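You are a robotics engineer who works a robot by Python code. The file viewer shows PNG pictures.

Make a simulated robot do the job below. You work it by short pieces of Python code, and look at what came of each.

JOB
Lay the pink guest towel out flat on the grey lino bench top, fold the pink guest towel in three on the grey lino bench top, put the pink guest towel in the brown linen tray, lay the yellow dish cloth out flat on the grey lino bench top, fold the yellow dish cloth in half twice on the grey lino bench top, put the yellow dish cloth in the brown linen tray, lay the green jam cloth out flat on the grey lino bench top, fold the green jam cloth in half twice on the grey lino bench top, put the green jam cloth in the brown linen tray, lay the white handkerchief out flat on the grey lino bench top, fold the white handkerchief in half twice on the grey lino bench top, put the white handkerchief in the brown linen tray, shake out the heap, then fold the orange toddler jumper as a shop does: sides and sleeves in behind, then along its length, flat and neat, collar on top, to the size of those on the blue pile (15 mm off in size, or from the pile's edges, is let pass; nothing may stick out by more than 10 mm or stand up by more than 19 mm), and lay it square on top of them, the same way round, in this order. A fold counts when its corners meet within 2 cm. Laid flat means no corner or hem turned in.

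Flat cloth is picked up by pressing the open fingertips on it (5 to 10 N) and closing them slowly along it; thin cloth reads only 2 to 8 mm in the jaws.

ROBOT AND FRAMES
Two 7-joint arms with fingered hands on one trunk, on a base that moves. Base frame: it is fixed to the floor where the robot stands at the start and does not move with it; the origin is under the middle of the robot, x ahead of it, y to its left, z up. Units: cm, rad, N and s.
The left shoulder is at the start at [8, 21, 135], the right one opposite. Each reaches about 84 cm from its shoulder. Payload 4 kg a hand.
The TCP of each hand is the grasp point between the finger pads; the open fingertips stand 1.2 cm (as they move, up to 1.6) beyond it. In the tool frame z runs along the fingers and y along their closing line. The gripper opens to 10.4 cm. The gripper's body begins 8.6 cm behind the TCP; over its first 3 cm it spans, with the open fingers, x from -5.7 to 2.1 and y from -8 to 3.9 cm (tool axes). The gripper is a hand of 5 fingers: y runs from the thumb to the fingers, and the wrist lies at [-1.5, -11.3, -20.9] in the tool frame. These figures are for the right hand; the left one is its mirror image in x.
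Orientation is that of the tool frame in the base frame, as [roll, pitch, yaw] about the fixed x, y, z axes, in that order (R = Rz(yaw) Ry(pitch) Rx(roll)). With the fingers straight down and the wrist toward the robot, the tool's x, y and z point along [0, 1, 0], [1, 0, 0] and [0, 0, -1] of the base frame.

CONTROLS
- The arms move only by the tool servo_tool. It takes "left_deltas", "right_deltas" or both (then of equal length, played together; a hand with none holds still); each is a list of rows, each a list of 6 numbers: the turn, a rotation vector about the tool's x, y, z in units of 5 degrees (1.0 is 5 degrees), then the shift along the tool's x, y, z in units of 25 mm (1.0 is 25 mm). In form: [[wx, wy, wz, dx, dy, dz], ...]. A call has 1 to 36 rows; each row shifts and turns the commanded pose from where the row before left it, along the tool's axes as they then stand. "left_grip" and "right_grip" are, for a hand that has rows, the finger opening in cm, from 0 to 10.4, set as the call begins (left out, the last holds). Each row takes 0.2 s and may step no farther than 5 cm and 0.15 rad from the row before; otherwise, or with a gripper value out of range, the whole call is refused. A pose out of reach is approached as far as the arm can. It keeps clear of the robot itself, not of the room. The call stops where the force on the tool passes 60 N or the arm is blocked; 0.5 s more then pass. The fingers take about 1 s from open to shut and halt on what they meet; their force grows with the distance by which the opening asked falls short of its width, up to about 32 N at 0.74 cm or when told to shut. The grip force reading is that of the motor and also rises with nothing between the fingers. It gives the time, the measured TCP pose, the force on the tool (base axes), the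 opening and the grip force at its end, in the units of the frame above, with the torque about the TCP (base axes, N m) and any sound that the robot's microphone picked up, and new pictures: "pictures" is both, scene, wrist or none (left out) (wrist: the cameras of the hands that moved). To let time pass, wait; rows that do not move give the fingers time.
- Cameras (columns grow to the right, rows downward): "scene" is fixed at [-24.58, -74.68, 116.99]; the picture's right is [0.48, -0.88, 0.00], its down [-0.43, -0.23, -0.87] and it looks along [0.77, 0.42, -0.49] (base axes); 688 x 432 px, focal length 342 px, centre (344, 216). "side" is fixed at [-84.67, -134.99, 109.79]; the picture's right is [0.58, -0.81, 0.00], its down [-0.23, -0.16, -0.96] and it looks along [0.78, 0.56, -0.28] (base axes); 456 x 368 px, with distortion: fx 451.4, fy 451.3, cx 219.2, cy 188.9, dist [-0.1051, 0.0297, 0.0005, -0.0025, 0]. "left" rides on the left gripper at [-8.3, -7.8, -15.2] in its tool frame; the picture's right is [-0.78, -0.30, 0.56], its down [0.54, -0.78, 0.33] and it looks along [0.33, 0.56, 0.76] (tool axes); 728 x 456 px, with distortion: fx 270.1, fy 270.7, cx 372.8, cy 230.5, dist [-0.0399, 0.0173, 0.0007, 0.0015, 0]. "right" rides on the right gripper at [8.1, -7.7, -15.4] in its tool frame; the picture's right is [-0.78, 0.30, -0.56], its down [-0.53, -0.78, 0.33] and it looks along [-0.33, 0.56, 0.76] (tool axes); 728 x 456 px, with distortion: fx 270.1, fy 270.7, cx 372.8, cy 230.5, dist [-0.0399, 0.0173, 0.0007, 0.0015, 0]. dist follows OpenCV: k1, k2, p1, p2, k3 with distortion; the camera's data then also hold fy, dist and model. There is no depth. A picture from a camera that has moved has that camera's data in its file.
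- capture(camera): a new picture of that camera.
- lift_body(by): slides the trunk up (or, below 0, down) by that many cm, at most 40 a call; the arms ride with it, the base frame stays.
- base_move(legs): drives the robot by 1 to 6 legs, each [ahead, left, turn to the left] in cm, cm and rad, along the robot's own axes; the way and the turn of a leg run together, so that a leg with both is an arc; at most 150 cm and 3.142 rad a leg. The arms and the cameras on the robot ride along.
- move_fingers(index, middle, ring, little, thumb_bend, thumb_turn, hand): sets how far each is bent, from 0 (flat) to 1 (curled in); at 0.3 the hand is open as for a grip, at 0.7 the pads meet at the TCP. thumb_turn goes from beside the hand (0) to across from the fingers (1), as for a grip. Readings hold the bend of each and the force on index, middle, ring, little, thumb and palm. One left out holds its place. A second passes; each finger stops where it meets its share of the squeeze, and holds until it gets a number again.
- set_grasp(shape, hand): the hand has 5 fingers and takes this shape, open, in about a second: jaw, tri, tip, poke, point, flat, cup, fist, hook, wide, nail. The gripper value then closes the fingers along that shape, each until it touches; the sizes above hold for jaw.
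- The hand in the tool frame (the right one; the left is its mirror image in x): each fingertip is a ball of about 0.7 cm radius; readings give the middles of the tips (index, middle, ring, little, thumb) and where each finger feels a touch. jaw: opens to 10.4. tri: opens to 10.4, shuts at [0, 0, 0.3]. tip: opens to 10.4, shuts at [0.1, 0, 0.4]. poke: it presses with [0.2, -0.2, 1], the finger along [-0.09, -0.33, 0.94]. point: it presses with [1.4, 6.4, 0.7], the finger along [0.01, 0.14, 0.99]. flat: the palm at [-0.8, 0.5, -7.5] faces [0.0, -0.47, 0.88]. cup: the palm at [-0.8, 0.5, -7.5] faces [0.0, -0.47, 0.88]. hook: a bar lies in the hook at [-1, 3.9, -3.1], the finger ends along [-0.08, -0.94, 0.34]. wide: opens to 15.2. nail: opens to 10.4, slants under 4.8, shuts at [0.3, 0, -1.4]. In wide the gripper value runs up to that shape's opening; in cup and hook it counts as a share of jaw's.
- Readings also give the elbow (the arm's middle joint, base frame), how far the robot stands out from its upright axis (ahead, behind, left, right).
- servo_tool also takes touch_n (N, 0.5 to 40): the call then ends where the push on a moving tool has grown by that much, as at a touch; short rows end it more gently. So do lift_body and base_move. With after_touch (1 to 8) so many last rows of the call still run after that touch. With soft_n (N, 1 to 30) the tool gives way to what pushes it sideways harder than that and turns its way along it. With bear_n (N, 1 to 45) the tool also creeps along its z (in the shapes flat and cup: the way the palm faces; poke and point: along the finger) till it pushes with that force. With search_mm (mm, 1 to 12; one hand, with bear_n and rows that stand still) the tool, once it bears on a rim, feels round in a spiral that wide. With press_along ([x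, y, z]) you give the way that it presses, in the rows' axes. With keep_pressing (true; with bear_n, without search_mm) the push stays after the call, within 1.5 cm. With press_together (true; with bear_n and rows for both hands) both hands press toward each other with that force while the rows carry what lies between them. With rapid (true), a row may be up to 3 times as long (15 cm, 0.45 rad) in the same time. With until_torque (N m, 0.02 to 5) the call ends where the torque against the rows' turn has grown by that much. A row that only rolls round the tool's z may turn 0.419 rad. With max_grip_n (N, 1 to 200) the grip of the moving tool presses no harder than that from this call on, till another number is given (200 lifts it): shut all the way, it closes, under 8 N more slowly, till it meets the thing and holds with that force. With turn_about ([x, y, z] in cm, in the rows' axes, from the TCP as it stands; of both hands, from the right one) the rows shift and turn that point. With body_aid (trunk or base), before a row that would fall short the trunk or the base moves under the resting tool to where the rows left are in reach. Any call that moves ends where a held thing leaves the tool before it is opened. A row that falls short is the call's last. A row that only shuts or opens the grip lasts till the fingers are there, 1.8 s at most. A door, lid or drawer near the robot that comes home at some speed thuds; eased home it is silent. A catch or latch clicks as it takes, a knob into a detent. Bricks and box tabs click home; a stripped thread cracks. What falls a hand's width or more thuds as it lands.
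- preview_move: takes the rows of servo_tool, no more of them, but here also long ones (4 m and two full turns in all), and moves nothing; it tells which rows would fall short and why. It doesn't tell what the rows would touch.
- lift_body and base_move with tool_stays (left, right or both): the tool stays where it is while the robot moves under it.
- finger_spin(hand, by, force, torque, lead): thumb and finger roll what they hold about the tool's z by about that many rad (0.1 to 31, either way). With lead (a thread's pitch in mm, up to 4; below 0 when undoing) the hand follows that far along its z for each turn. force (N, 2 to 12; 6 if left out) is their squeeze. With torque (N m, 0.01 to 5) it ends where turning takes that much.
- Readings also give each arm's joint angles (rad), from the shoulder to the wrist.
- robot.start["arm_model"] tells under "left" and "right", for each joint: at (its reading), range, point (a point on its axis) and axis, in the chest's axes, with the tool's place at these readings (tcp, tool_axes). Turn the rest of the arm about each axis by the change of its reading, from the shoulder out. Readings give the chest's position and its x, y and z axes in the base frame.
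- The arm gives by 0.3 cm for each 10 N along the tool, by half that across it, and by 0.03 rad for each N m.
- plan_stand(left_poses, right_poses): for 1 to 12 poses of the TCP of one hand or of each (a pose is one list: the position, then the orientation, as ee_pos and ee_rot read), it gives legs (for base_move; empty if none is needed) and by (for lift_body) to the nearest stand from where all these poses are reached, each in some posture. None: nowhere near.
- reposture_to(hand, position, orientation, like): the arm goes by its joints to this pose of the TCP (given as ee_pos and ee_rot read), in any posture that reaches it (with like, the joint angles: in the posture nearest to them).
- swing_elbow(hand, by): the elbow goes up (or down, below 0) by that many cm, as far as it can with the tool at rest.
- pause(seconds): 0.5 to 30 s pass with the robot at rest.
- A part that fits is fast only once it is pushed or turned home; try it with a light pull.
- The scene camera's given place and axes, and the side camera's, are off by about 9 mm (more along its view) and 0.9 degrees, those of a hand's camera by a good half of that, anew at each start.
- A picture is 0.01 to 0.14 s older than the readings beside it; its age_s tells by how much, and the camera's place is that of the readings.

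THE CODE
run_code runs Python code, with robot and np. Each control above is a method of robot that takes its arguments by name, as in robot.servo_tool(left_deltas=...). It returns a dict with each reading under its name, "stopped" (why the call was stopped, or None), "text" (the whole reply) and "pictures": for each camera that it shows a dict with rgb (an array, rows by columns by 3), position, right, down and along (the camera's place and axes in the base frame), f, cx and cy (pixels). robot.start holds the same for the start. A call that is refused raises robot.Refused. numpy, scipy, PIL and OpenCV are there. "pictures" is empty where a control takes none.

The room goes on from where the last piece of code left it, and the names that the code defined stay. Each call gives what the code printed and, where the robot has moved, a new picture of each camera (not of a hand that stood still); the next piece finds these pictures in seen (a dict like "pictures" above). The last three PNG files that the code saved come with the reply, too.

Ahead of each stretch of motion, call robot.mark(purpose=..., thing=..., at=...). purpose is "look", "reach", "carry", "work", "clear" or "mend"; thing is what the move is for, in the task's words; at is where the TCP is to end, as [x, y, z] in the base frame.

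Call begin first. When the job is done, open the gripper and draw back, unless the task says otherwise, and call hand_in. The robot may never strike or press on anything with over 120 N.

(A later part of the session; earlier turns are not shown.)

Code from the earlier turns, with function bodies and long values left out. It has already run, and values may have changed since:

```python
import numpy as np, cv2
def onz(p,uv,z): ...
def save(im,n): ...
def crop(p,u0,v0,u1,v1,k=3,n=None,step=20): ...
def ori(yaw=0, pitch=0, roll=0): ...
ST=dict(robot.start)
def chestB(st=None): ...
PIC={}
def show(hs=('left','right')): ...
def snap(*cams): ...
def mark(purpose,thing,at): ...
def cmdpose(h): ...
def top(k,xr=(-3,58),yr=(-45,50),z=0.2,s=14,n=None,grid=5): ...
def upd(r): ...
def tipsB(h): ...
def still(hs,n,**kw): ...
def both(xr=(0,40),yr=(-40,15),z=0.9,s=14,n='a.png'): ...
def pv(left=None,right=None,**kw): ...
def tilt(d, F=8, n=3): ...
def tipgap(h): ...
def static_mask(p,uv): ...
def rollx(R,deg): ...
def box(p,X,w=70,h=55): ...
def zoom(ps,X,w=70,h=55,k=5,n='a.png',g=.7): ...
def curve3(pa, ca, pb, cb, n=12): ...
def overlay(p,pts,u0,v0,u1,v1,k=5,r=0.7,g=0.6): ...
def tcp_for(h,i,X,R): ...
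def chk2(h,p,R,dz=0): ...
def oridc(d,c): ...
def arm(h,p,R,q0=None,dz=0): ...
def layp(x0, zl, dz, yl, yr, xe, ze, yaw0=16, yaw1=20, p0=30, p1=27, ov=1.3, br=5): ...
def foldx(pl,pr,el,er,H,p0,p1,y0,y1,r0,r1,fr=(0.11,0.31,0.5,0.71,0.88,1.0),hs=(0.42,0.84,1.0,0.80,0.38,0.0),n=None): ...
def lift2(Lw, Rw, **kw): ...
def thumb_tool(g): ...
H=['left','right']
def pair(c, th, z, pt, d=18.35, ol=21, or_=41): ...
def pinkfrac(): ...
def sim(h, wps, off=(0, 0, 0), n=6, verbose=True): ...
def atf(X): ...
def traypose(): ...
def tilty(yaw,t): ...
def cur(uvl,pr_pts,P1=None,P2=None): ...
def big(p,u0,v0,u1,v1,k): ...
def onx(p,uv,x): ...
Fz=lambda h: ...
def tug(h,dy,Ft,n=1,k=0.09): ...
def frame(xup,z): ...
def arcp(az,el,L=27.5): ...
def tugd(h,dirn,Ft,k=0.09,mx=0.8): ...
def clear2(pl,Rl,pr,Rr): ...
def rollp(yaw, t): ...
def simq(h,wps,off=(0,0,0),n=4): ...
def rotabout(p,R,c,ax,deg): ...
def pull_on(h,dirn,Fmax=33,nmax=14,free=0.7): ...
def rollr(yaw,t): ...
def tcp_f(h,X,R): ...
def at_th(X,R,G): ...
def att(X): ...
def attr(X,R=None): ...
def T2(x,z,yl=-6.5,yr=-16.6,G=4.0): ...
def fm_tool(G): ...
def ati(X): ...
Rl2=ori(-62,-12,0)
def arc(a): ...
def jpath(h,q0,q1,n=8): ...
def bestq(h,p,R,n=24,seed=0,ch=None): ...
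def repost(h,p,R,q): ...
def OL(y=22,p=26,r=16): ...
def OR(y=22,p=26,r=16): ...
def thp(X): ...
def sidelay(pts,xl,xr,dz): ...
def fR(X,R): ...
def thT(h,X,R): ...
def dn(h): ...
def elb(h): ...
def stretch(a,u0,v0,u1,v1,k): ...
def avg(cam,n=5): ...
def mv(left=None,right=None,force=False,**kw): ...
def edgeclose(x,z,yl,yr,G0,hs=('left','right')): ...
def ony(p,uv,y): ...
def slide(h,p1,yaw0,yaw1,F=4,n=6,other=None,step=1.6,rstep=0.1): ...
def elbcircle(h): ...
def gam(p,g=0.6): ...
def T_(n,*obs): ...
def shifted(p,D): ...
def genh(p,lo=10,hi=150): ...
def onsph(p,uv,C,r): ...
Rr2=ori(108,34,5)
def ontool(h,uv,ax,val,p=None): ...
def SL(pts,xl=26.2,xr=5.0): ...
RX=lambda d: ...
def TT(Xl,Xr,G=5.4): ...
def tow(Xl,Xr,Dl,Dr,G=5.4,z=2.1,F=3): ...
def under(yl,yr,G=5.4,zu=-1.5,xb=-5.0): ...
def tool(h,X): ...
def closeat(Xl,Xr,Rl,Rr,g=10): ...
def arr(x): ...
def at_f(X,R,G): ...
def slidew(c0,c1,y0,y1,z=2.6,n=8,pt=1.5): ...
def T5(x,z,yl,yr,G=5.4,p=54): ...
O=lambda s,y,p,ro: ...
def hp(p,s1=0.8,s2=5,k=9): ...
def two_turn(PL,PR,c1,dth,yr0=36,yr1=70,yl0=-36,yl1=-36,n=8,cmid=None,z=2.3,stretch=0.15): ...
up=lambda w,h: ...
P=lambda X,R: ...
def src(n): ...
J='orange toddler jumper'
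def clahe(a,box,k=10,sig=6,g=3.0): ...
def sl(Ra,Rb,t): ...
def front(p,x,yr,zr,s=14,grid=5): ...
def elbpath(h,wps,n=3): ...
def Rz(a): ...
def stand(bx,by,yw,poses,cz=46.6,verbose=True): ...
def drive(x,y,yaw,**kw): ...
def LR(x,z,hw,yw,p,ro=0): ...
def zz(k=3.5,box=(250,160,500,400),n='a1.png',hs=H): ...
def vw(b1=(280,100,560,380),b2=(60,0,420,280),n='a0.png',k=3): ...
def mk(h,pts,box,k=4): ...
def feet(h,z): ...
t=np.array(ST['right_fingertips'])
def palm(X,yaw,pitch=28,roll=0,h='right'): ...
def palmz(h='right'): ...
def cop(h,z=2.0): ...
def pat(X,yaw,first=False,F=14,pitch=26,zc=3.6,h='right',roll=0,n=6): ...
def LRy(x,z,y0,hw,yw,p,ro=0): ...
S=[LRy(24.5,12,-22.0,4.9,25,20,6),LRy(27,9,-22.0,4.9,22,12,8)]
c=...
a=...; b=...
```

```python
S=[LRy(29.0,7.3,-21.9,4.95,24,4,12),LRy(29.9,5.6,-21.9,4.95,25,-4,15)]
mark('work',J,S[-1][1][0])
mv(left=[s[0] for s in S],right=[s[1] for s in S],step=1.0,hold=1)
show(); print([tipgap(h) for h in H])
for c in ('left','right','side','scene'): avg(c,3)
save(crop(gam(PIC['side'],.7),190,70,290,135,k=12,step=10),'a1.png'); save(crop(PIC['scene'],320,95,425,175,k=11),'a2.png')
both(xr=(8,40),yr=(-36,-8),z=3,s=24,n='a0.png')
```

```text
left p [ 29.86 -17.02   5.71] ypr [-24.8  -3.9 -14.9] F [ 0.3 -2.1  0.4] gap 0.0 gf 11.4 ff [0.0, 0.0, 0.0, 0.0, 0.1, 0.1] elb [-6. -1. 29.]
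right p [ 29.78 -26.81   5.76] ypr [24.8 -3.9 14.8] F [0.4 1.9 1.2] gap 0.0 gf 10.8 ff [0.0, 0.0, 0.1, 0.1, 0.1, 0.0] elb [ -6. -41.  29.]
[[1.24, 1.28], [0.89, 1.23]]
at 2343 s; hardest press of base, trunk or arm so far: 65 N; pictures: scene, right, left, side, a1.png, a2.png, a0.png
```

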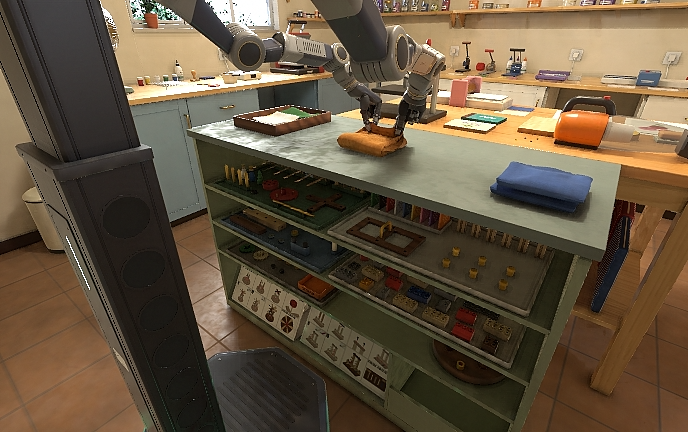

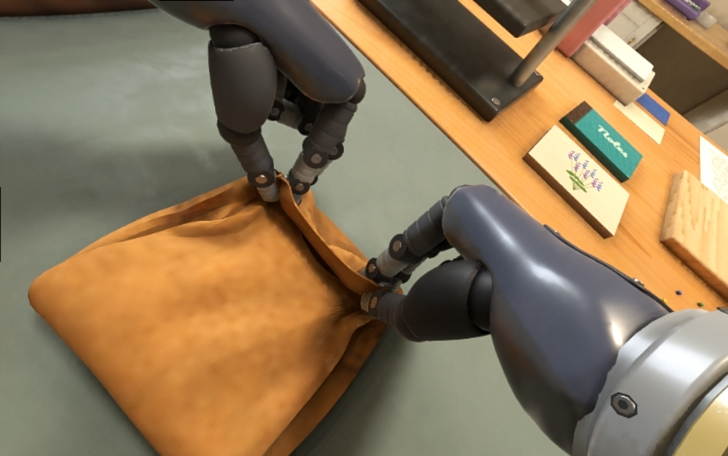

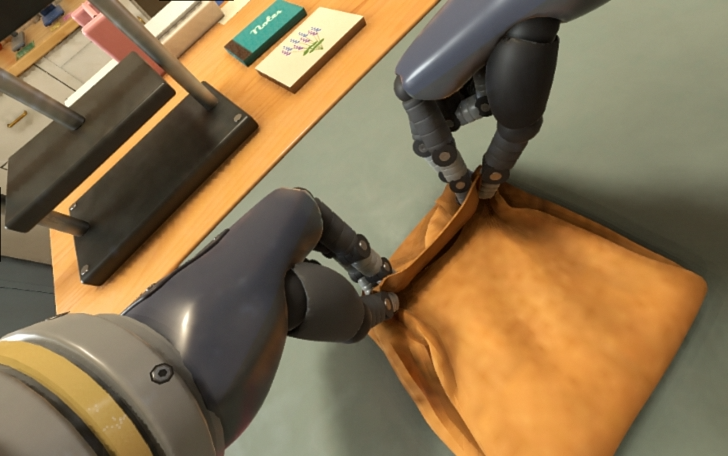

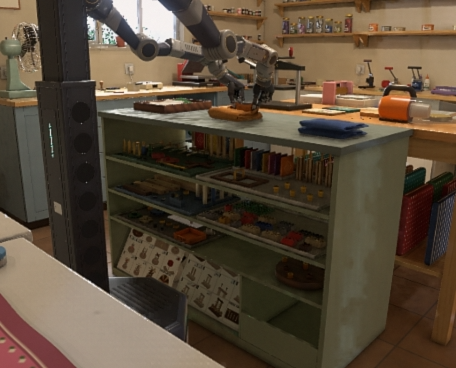

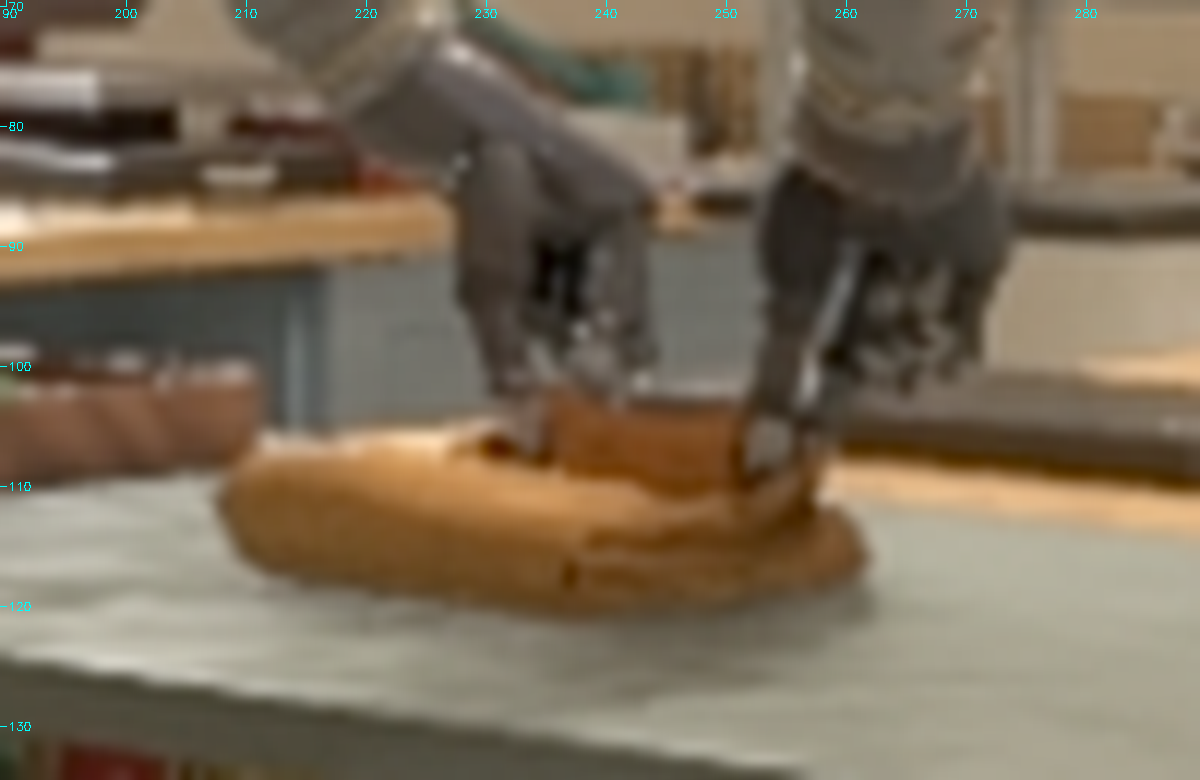

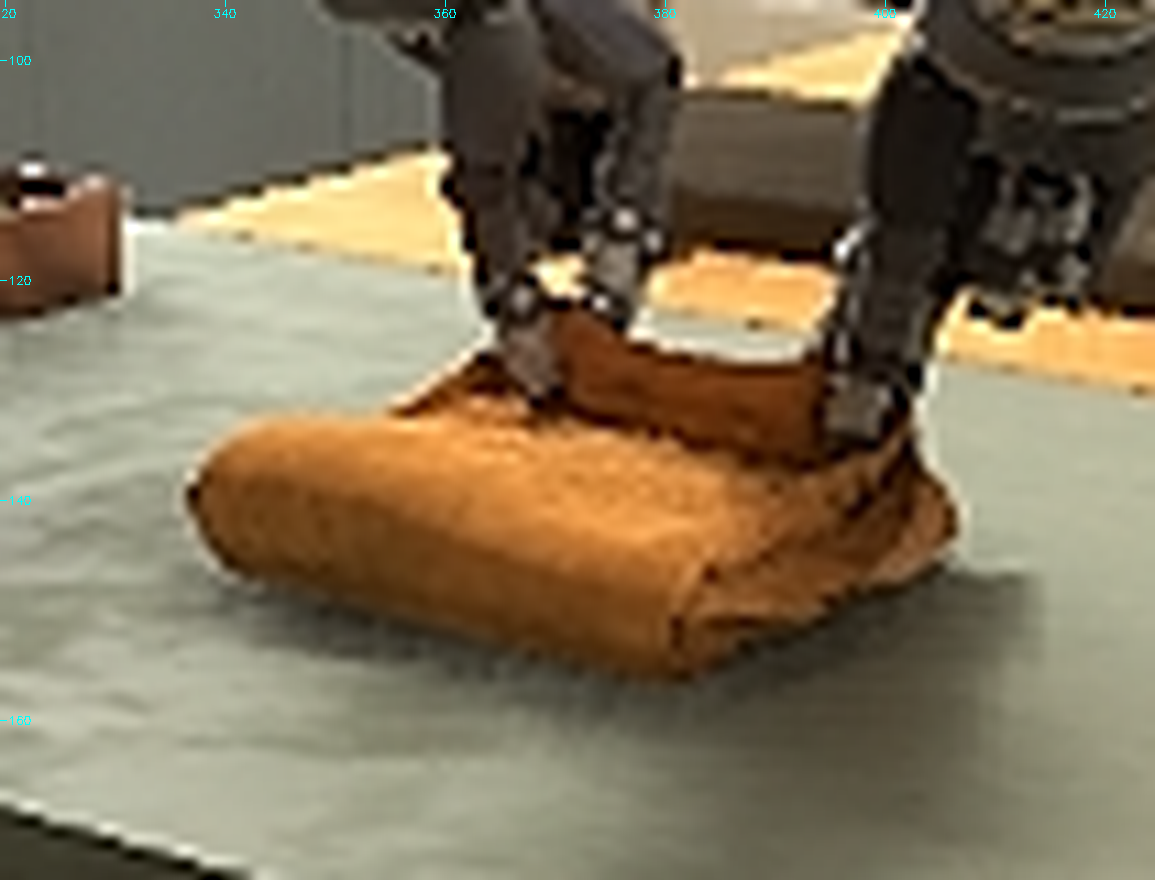

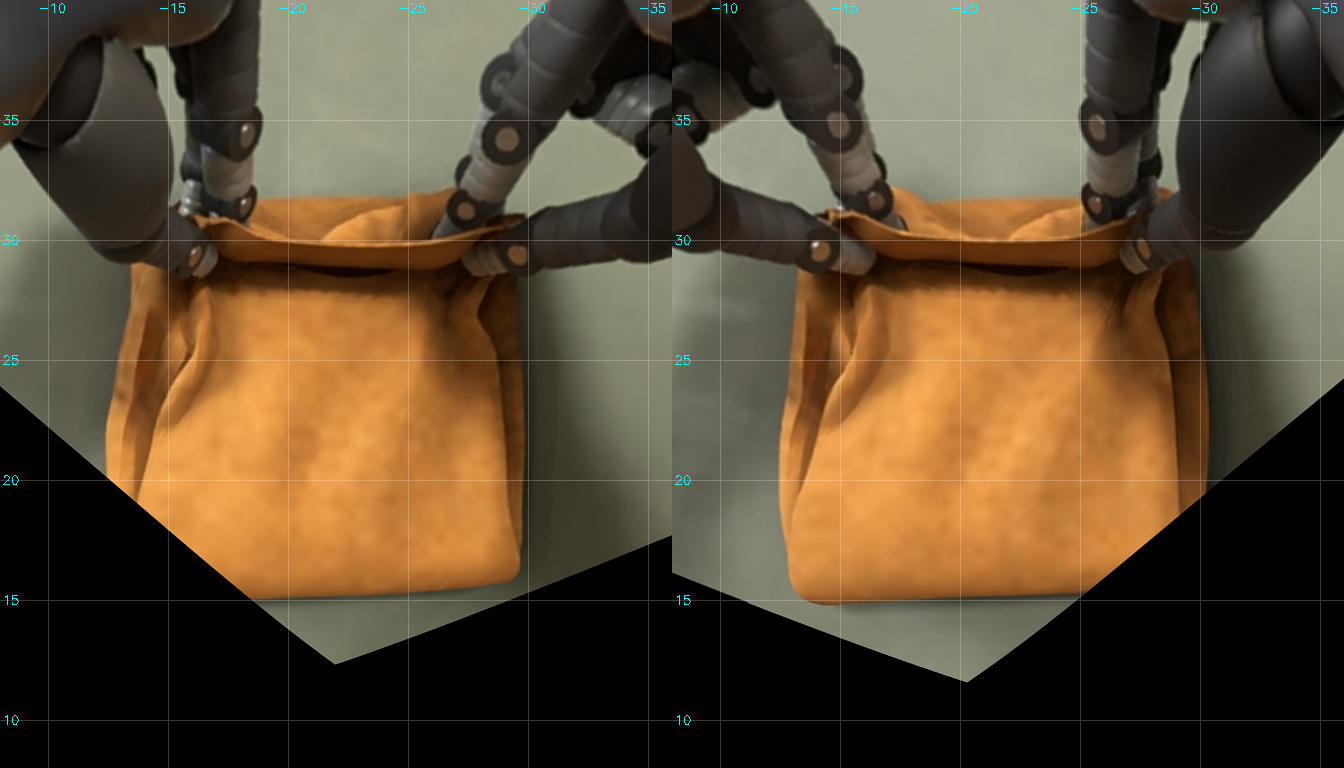

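```python
Rl,Rr=cmdpose('left')[1],cmdpose('right')[1]
mv(left=[([30.5,-17.05,5.4],Rl)],right=[([29.9,-26.8,5.3],Rr)],step=0.5,ease=False,hold=1)
tl,tr=tipsB('left')[4],tipsB('right')[4]; print(tl.round(1),tr.round(1))
G=3.2
mark('clear',J,[30,-32,15])
lift2([(at_th(tl,Rl,G),Rl)],[(at_th(tr,Rr,G),Rr)],lg=G,rg=G,step=0.55,ease=False,hold=2)
for c in H: snap(c)
a=np.hstack([top('left',(20,40),(-36,-8),z=4,s=24),top('right',(20,40),(-36,-8),z=4,s=24)])
Rl2,Rr2=ori(-25,3,-12),ori(25,3,12)
lift2([(at_th(tl+[0.9,-0.1,0.1],Rl2,G),Rl2),(at_th(tl+[1.6,-0.2,-0.5],Rl2,G),Rl2)],[(at_th(tr+[1.0,0.1,0.1],Rr2,G),Rr2),(at_th(tr+[1.9,0.2,-0.5],Rr2,G),Rr2)],step=0.6,hold=2)
show(); print(tipsB('left')[4].round(1),tipsB('right')[4].round(1))
for c in ('left','right','side','scene'): avg(c,2)
b=np.hstack([top('left',(20,40),(-36,-8),z=4,s=24),top('right',(20,40),(-36,-8),z=4,s=24)])
save(np.vstack([a,b]),'a0.png'); save(crop(PIC['scene'],320,95,425,175,k=11),'a2.png')
```

```text
[ 29.6 -16.5   5. ] [ 29.  -27.2   5. ]
PREVIEW: left hand would fall short: row 4 (row 4: joint 4 at its end (1 is at the shoulder); short by 0.3 cm and 0.0 rad; the last pose is in reach with the trunk moved by -5.0 cm; with body_aid the robot looks for a place from which the rows are in reach)
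Traceback (most recent call last):
  File "code776", line 6, in <module>
    lift2([(at_th(tl,Rl,G),Rl)],[(at_th(tr,Rr,G),Rr)],lg=G,rg=G,step=0.55,ease=False,hold=2)
    ~~~~~^^^^^^^^^^^^^^^^^^^^^^^^^^^^^^^^^^^^^^^^^^^^^^^^^^^^^^^^^^^^^^^^^^^^^^^^^^^^^^^^^^^
  File "code135", line 8, in lift2
    r=mv(left=Lw,right=Rw,**kw)
  File "code452", line 6, in mv
    if not pv(left,right,**kw): raise Stop('out of reach')
                                ^^^^^^^^^^^^^^^^^^^^^^^^^^
Stop: out of reach
at 2344 s; hardest press of base, trunk or arm so far: 65 N; pictures: scene, right, left, side
```

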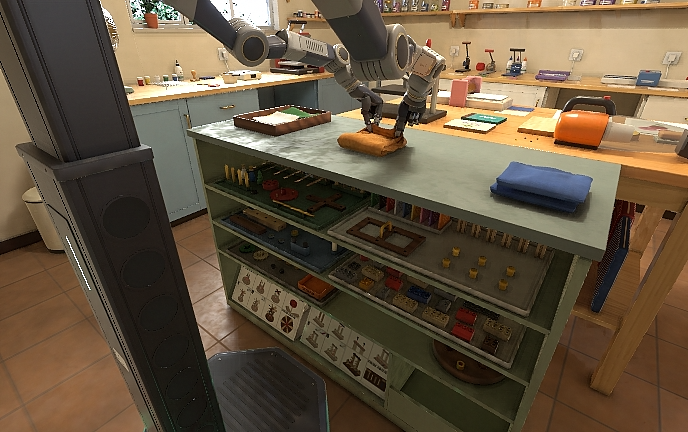

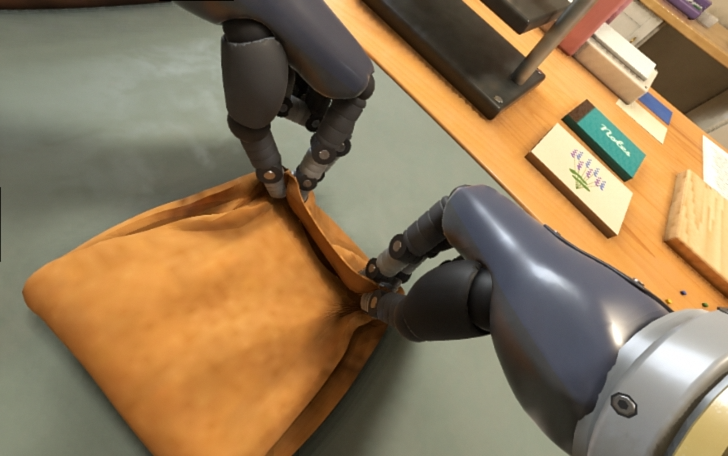

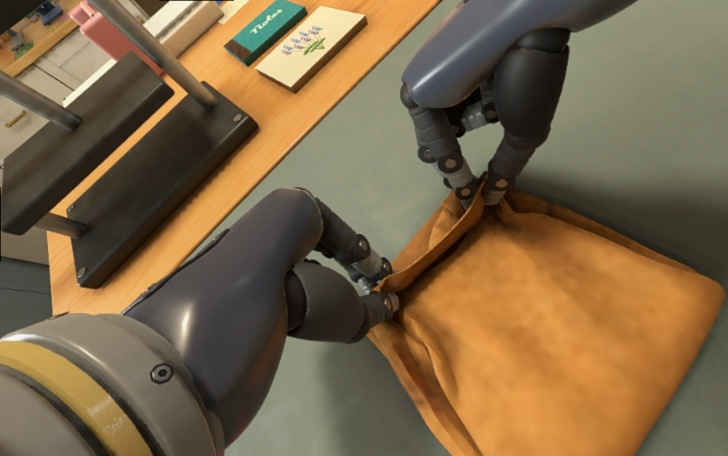

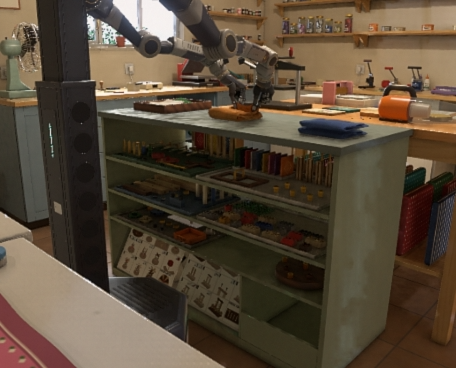

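```python
Rl1,Rr1=ori(-25,3,-13),ori(25,3,13); Rl2,Rr2=ori(-25,11,-10),ori(25,11,10)
mark('clear',J,[30,-32,15])
lift2([(at_th(tl,Rl1,G),Rl1)],[(at_th(tr,Rr1,G),Rr1)],lg=G,rg=G,step=0.55,rstep=0.04,ease=False,hold=2)
for c in H: snap(c)
a=np.hstack([top('left',(20,40),(-36,-8),z=4,s=24),top('right',(20,40),(-36,-8),z=4,s=24)])
lift2([(at_th(tl+[0.9,-0.1,0.1],sl(Rl1,Rl2,.6),G),sl(Rl1,Rl2,.6)),(at_th(tl+[1.5,-0.2,-0.5],Rl2,G),Rl2)],[(at_th(tr+[1.0,0.1,0.1],sl(Rr1,Rr2,.6),G),sl(Rr1,Rr2,.6)),(at_th(tr+[1.9,0.2,-0.5],Rr2,G),Rr2)],step=0.6,hold=2)
show(); print(tipsB('left')[4].round(1),tipsB('right')[4].round(1))
for c in ('left','right','side','scene'): avg(c,2)
b=np.hstack([top('left',(20,40),(-36,-8),z=4,s=24),top('right',(20,40),(-36,-8),z=4,s=24)])
save(np.vstack([a,b]),'a0.png'); save(crop(PIC['scene'],320,95,425,175,k=11),'a2.png')
```

```text
left p [ 33.12 -17.66   5.1 ] ypr [-25.3  11.1 -10.3] F [-0.3  0.4 -1.1] gap 3.38 gf 0.0 ff [0.0, 0.0, 0.0, 0.0, 0.0, 0.0] elb [-8. -1. 27.]
right p [ 33.02 -26.16   5.23] ypr [25.3 11.3 10.1] F [1.2 0.5 0.9] gap 3.21 gf 0.0 ff [0.0, 0.1, 0.1, 0.1, 0.1, 0.0] elb [ -8. -41.  27.]
[ 31.  -16.7   4.3] [ 30.9 -27.1   4.4]
at 2347 s; hardest press of base, trunk or arm so far: 65 N; pictures: scene, right, left, side, a0.png, a2.png
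```

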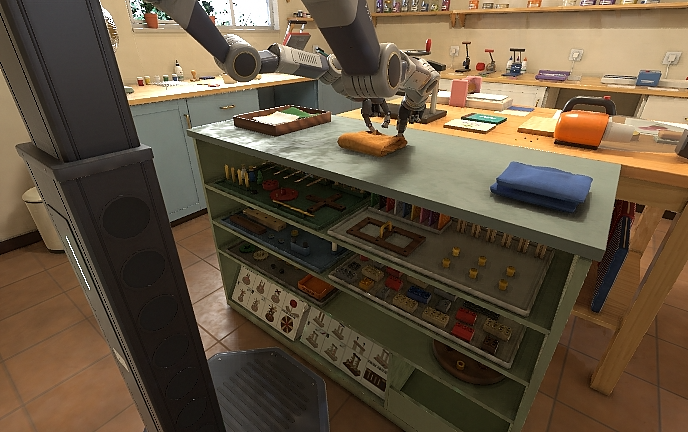

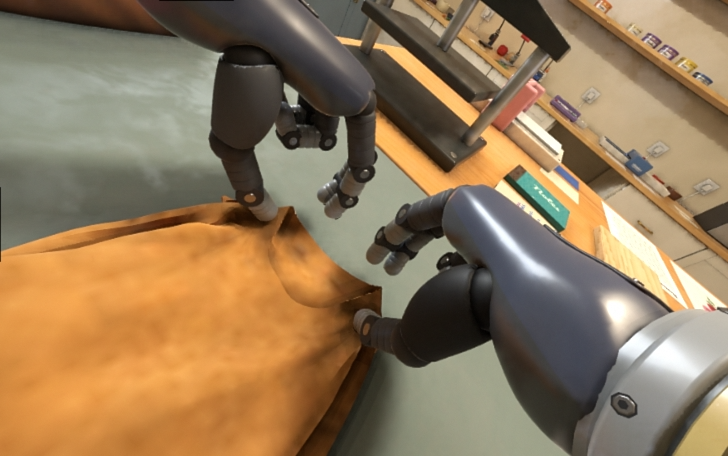

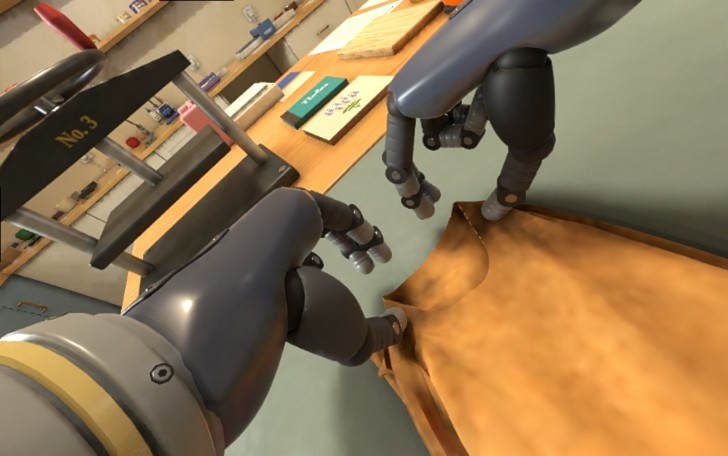

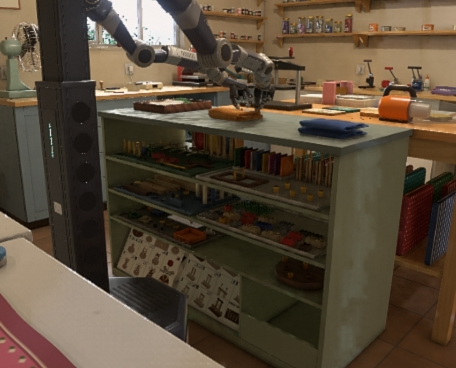

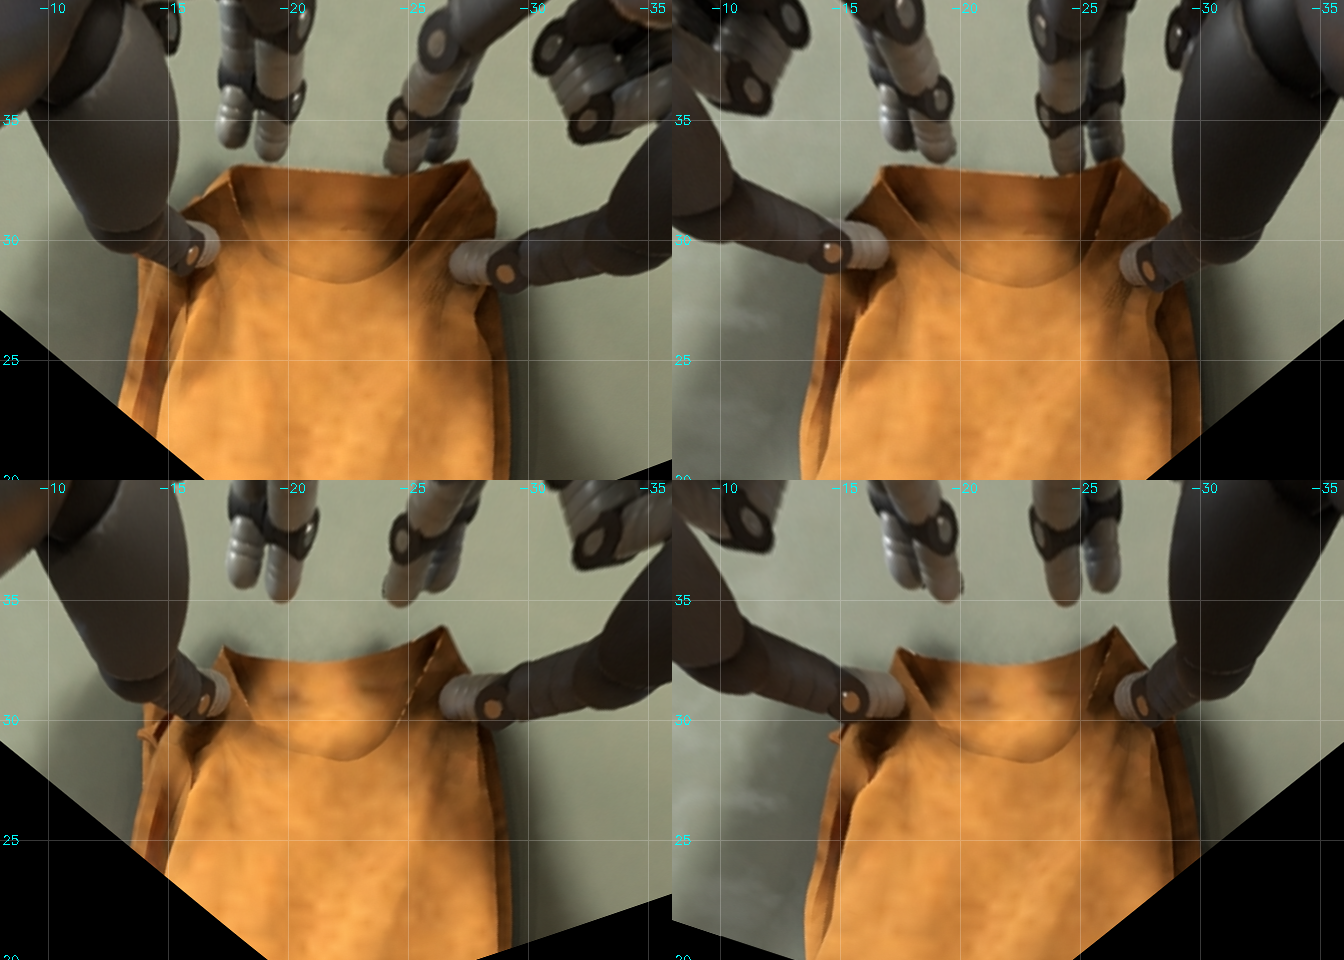

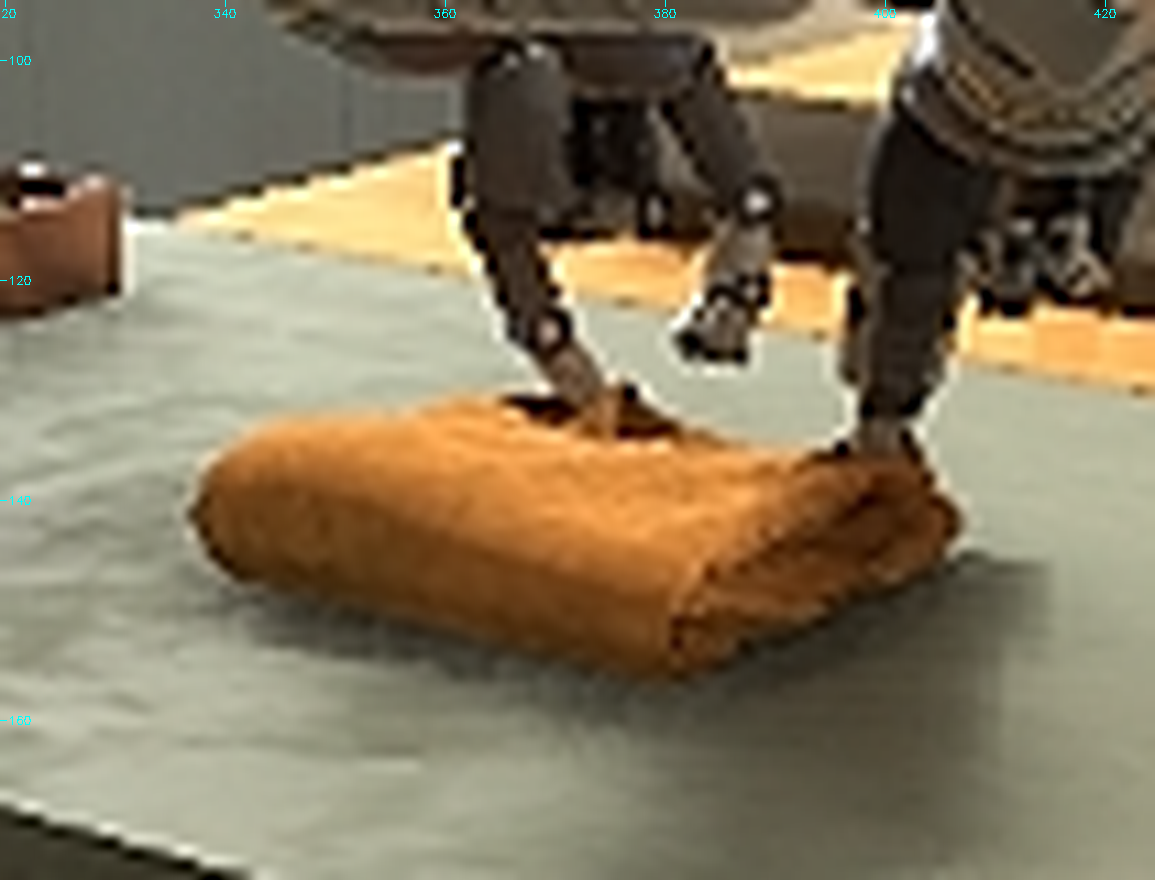

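```python
pl,pr=cmdpose('left')[0],cmdpose('right')[0]
mark('work',J,pr+[-1.3,0,-0.4])
mv(left=[(pl+[-0.1,0,-0.3],Rl2),(pl+[-0.6,0,-0.4],Rl2)],right=[(pr+[-0.1,0,-0.3],Rr2),(pr+[-1.4,0,-0.4],Rr2)],step=0.4,hold=2)
show()
pl,pr=cmdpose('left')[0],cmdpose('right')[0]
mark('clear',J,[25,-32,14])
mv(left=[(pl+[0,0,3],Rl2),([29,-13,12],ori(-45,8,-5)),([24,-9,14],ori(-70,4,0))],right=[(pr+[0,0,3],Rr2),([29,-30.5,12],ori(45,8,5)),([24,-34.5,14],ori(70,4,0))],step=3,hold=1)
for c in ('left','right','side','scene'): avg(c,3)
both(xr=(8,40),yr=(-36,-8),z=3.2,s=24,n='a0.png'); save(crop(PIC['scene'],320,115,425,175,k=11),'a2.png')
```

```text
left p [ 32.57 -17.67   4.66] ypr [-24.9  11.2 -10. ] F [ 0.5 -0.2 -0.6] gap 3.38 gf 0.0 ff [0.0, 0.1, 0.0, 0.0, 0.1, 0.1] elb [-9. -1. 26.]
right p [ 31.7  -26.16   4.75] ypr [24.9 11.2 10.2] F [-0.3  0.7  0.5] gap 3.22 gf 0.0 ff [0.0, 0.1, 0.0, 0.0, 0.1, 0.1] elb [-10. -41.  25.]
at 2351 s; hardest press of base, trunk or arm so far: 65 N; pictures: scene, right, left, side, a0.png, a2.png
```

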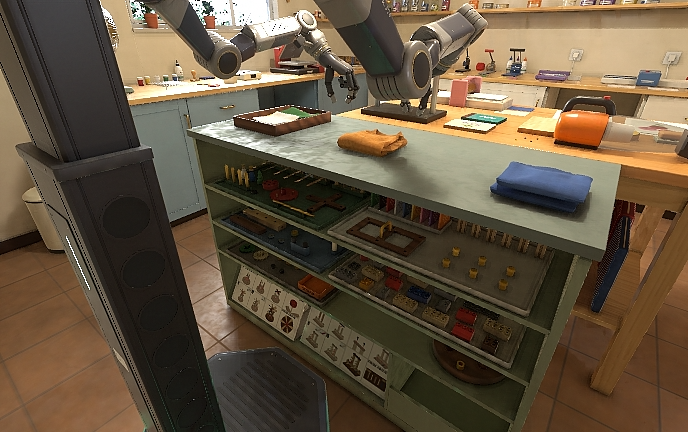

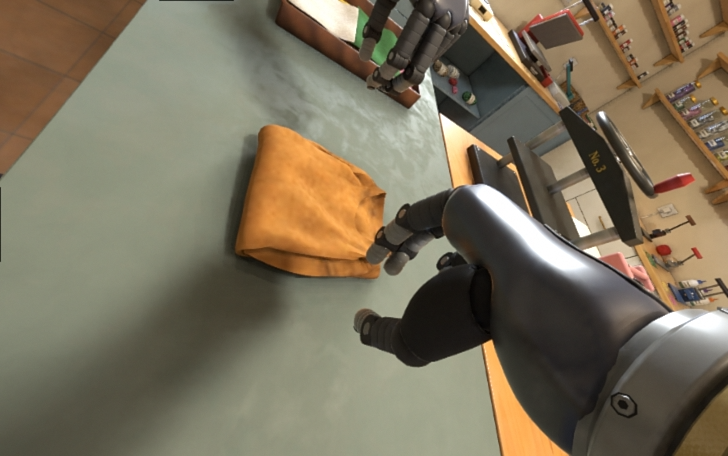

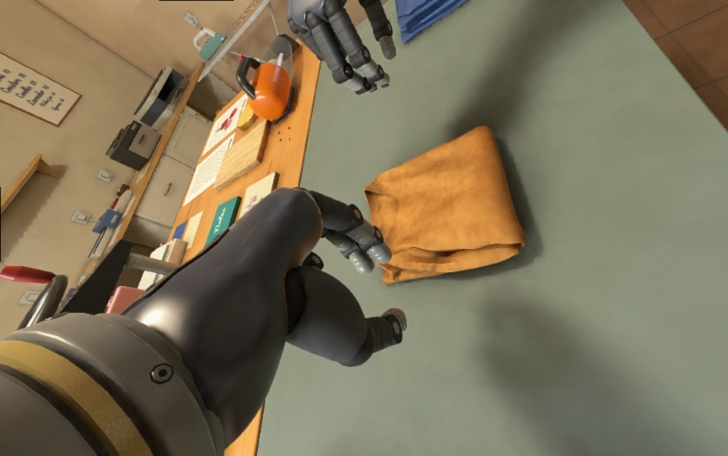

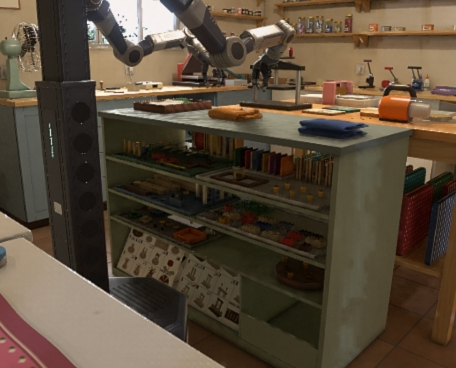

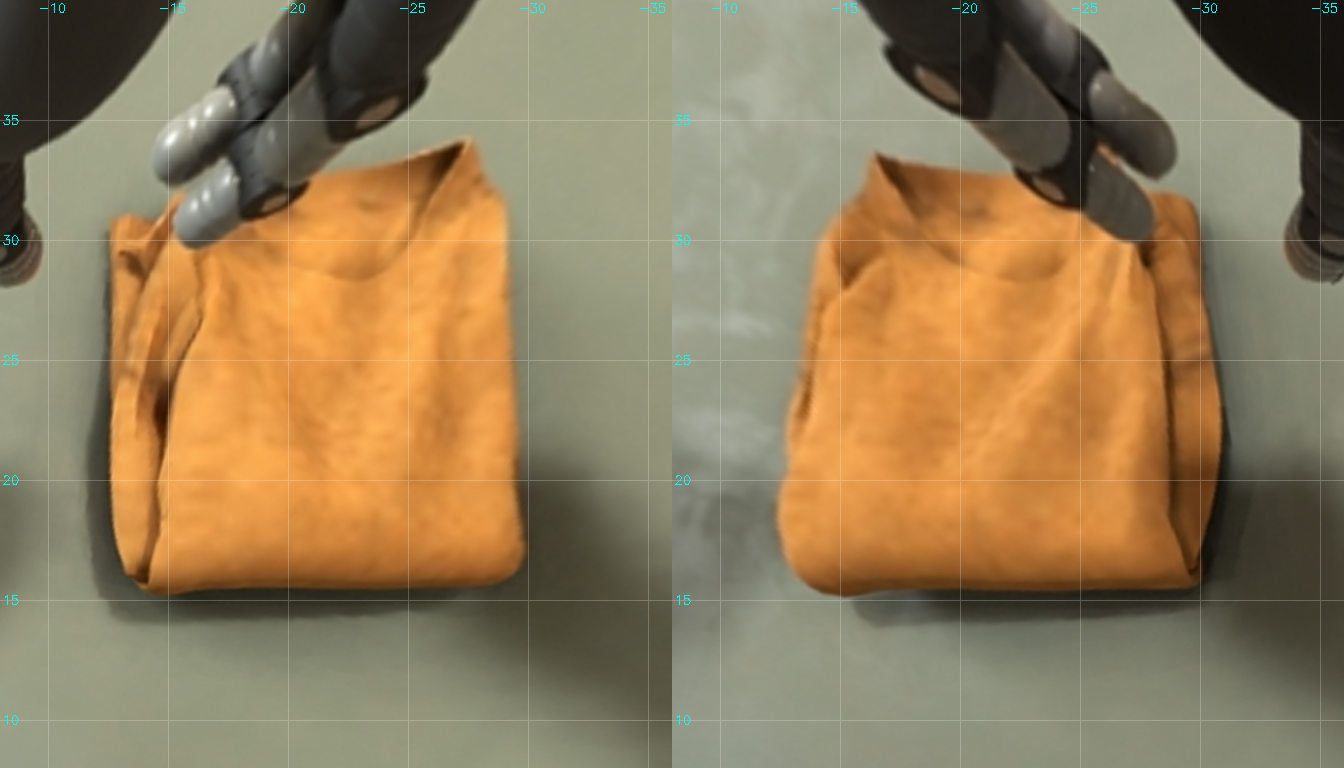

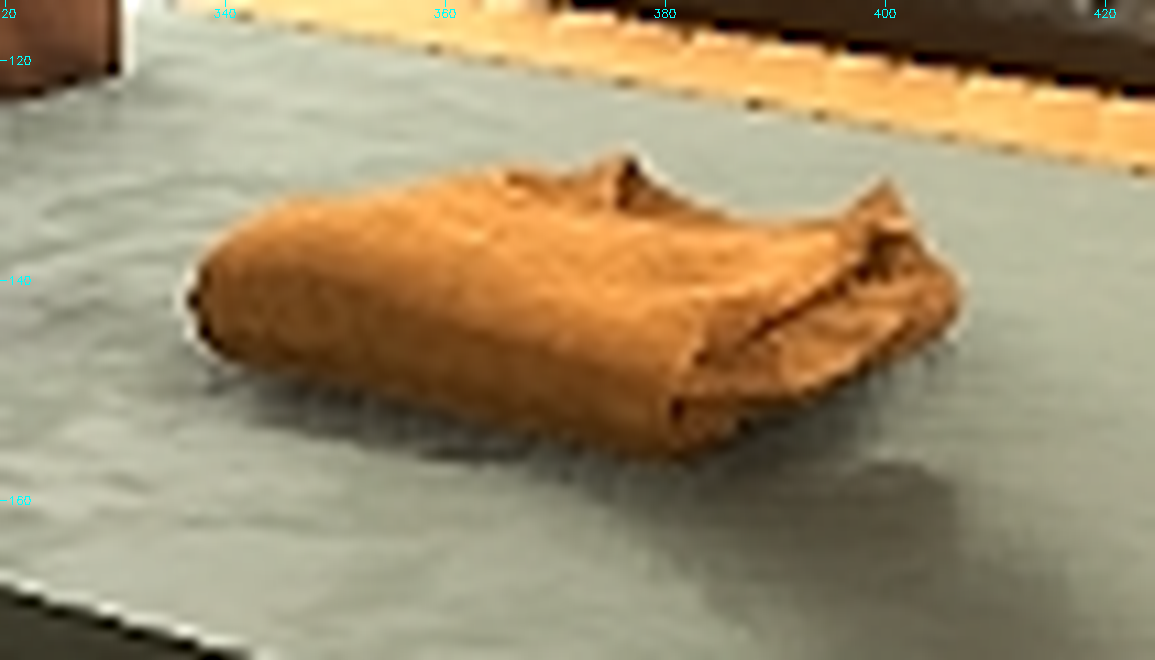

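```python
J_L13,J_R13=PIC['left'],PIC['right']; SC13=PIC['scene']; SD13=PIC['side']
yc=-21.6
def PP(x,z,hw=8.3,yw=20,p=26,y0=None):
    y0=yc if y0 is None else y0
    return palm([x,y0+hw,z],-yw,p,0,'left'),palm([x,y0-hw,z],yw,p,0,'right')
QN={h:ST[h+'_joint angles'] for h in H}
for x in (12.5,21): 
    a,b=PP(x,3.3); stand(-38.6,-21.7,0,[('left',*a),('right',*b)])
a,b=PP(1,3.3); stand(-52,-21.7,0,[('left',*a),('right',*b)])
a,b=PP(12.5,3.3)
print('cam',(b[0]+b[1]@[8.1,-7.7,-15.4]).round(1),'wrist',(b[0]+b[1]@[-1.5,-11.3,-20.9]).round(1),'tips',(b[0]+t@b[1].T).round(1).tolist())
```

```text
(-38.6, -21.7, 0)
   ('left', 0.0, 1.19, 2, np.float64(46.3), [7.0, 22.0, -30.0])
   ('right', 0.0, 1.19, 2, np.float64(46.3), [7.0, -21.0, -30.0])
(-38.6, -21.7, 0)
   ('left', 0.0, 0.9, 4, np.float64(51.8), [16.0, 21.0, -29.0])
   ('right', 0.0, 0.89, 4, np.float64(51.9), [16.0, -19.0, -29.0])
(-52, -21.7, 0)
   ('left', 0.0, 1.16, 4, np.float64(47.5), [9.0, 22.0, -30.0])
   ('right', 0.0, 1.15, 4, np.float64(47.5), [9.0, -21.0, -30.0])
cam [ -0.7 -25.2   6.8] wrist [ -2.7 -36.2  10.2] tips [[21.6, -24.6, 2.5], [23.3, -26.1, 2.5], [23.1, -28.6, 2.3], [21.3, -31.9, 1.8], [15.9, -22.9, 2.9]]
at 2351 s; hardest press of base, trunk or arm so far: 65 N; pictures: none, as the robot has not moved
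```

```python
a,b=PP(11.5,4.6,8.1,20,29)
mark('work',J,b[0])
upd(robot.set_grasp(shape='flat',hand='left')); upd(robot.set_grasp(shape='flat',hand='right'))
a1,b1=PP(11.5,7.5,8.1,20,29); a0,b0=PP(16,14,11,42,19)
mv(left=[a0,a1,a],right=[b0,b1,b],step=3)
still(H,8,bear_n=14); print([(palmz(h),cop(h)) for h in H],ST['stopped'])
snap('side','scene'); s1=crop(gam(PIC['side'],.7),190,85,290,135,k=12,step=10)
z=(palmz('left')[2]+palmz('right')[2])/2
W=[PP(11.5,z+3.2,8.1,20,28),PP(17,7.8,8.1,20,27),PP(22,6.8,8.1,20,26.5),PP(22,4.8,8.1,20,26.5)]
mark('work',J,W[-1][1][0])
mv(left=[w[0] for w in W],right=[w[1] for w in W],step=2.2)
still(H,7,bear_n=14); print([(palmz(h),cop(h)) for h in H],ST['stopped'])
snap('side','scene','left','right'); s2=crop(gam(PIC['side'],.7),190,85,290,135,k=12,step=10)
save(np.vstack([s1,s2]),'a1.png'); save(crop(PIC['scene'],310,105,425,175,k=10),'a2.png')
```

```text
[(array([ 11.48, -13.68,   2.32]), (array([ 18.8, -18.1]), array([-0.7,  0.4,  7.6]))), (array([ 11.48, -29.61,   2.28]), (array([ 20. , -24.7]), array([-0.8, -0.1,  5.9])))] None
!! left off by 0.61 | []
!! right off by 0.69 | []
[(array([ 21.94, -13.26,   2.86]), (array([ 22.8, -17.4]), array([ 0.1, -0.5, 11.2]))), (array([ 21.88, -29.82,   3.  ]), (array([ 23.3, -25.7]), array([-0.7,  1.6, 12.3])))] None
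at 2363 s; hardest press of base, trunk or arm so far: 65 N; pictures: scene, right, left, side, a1.png, a2.png
```

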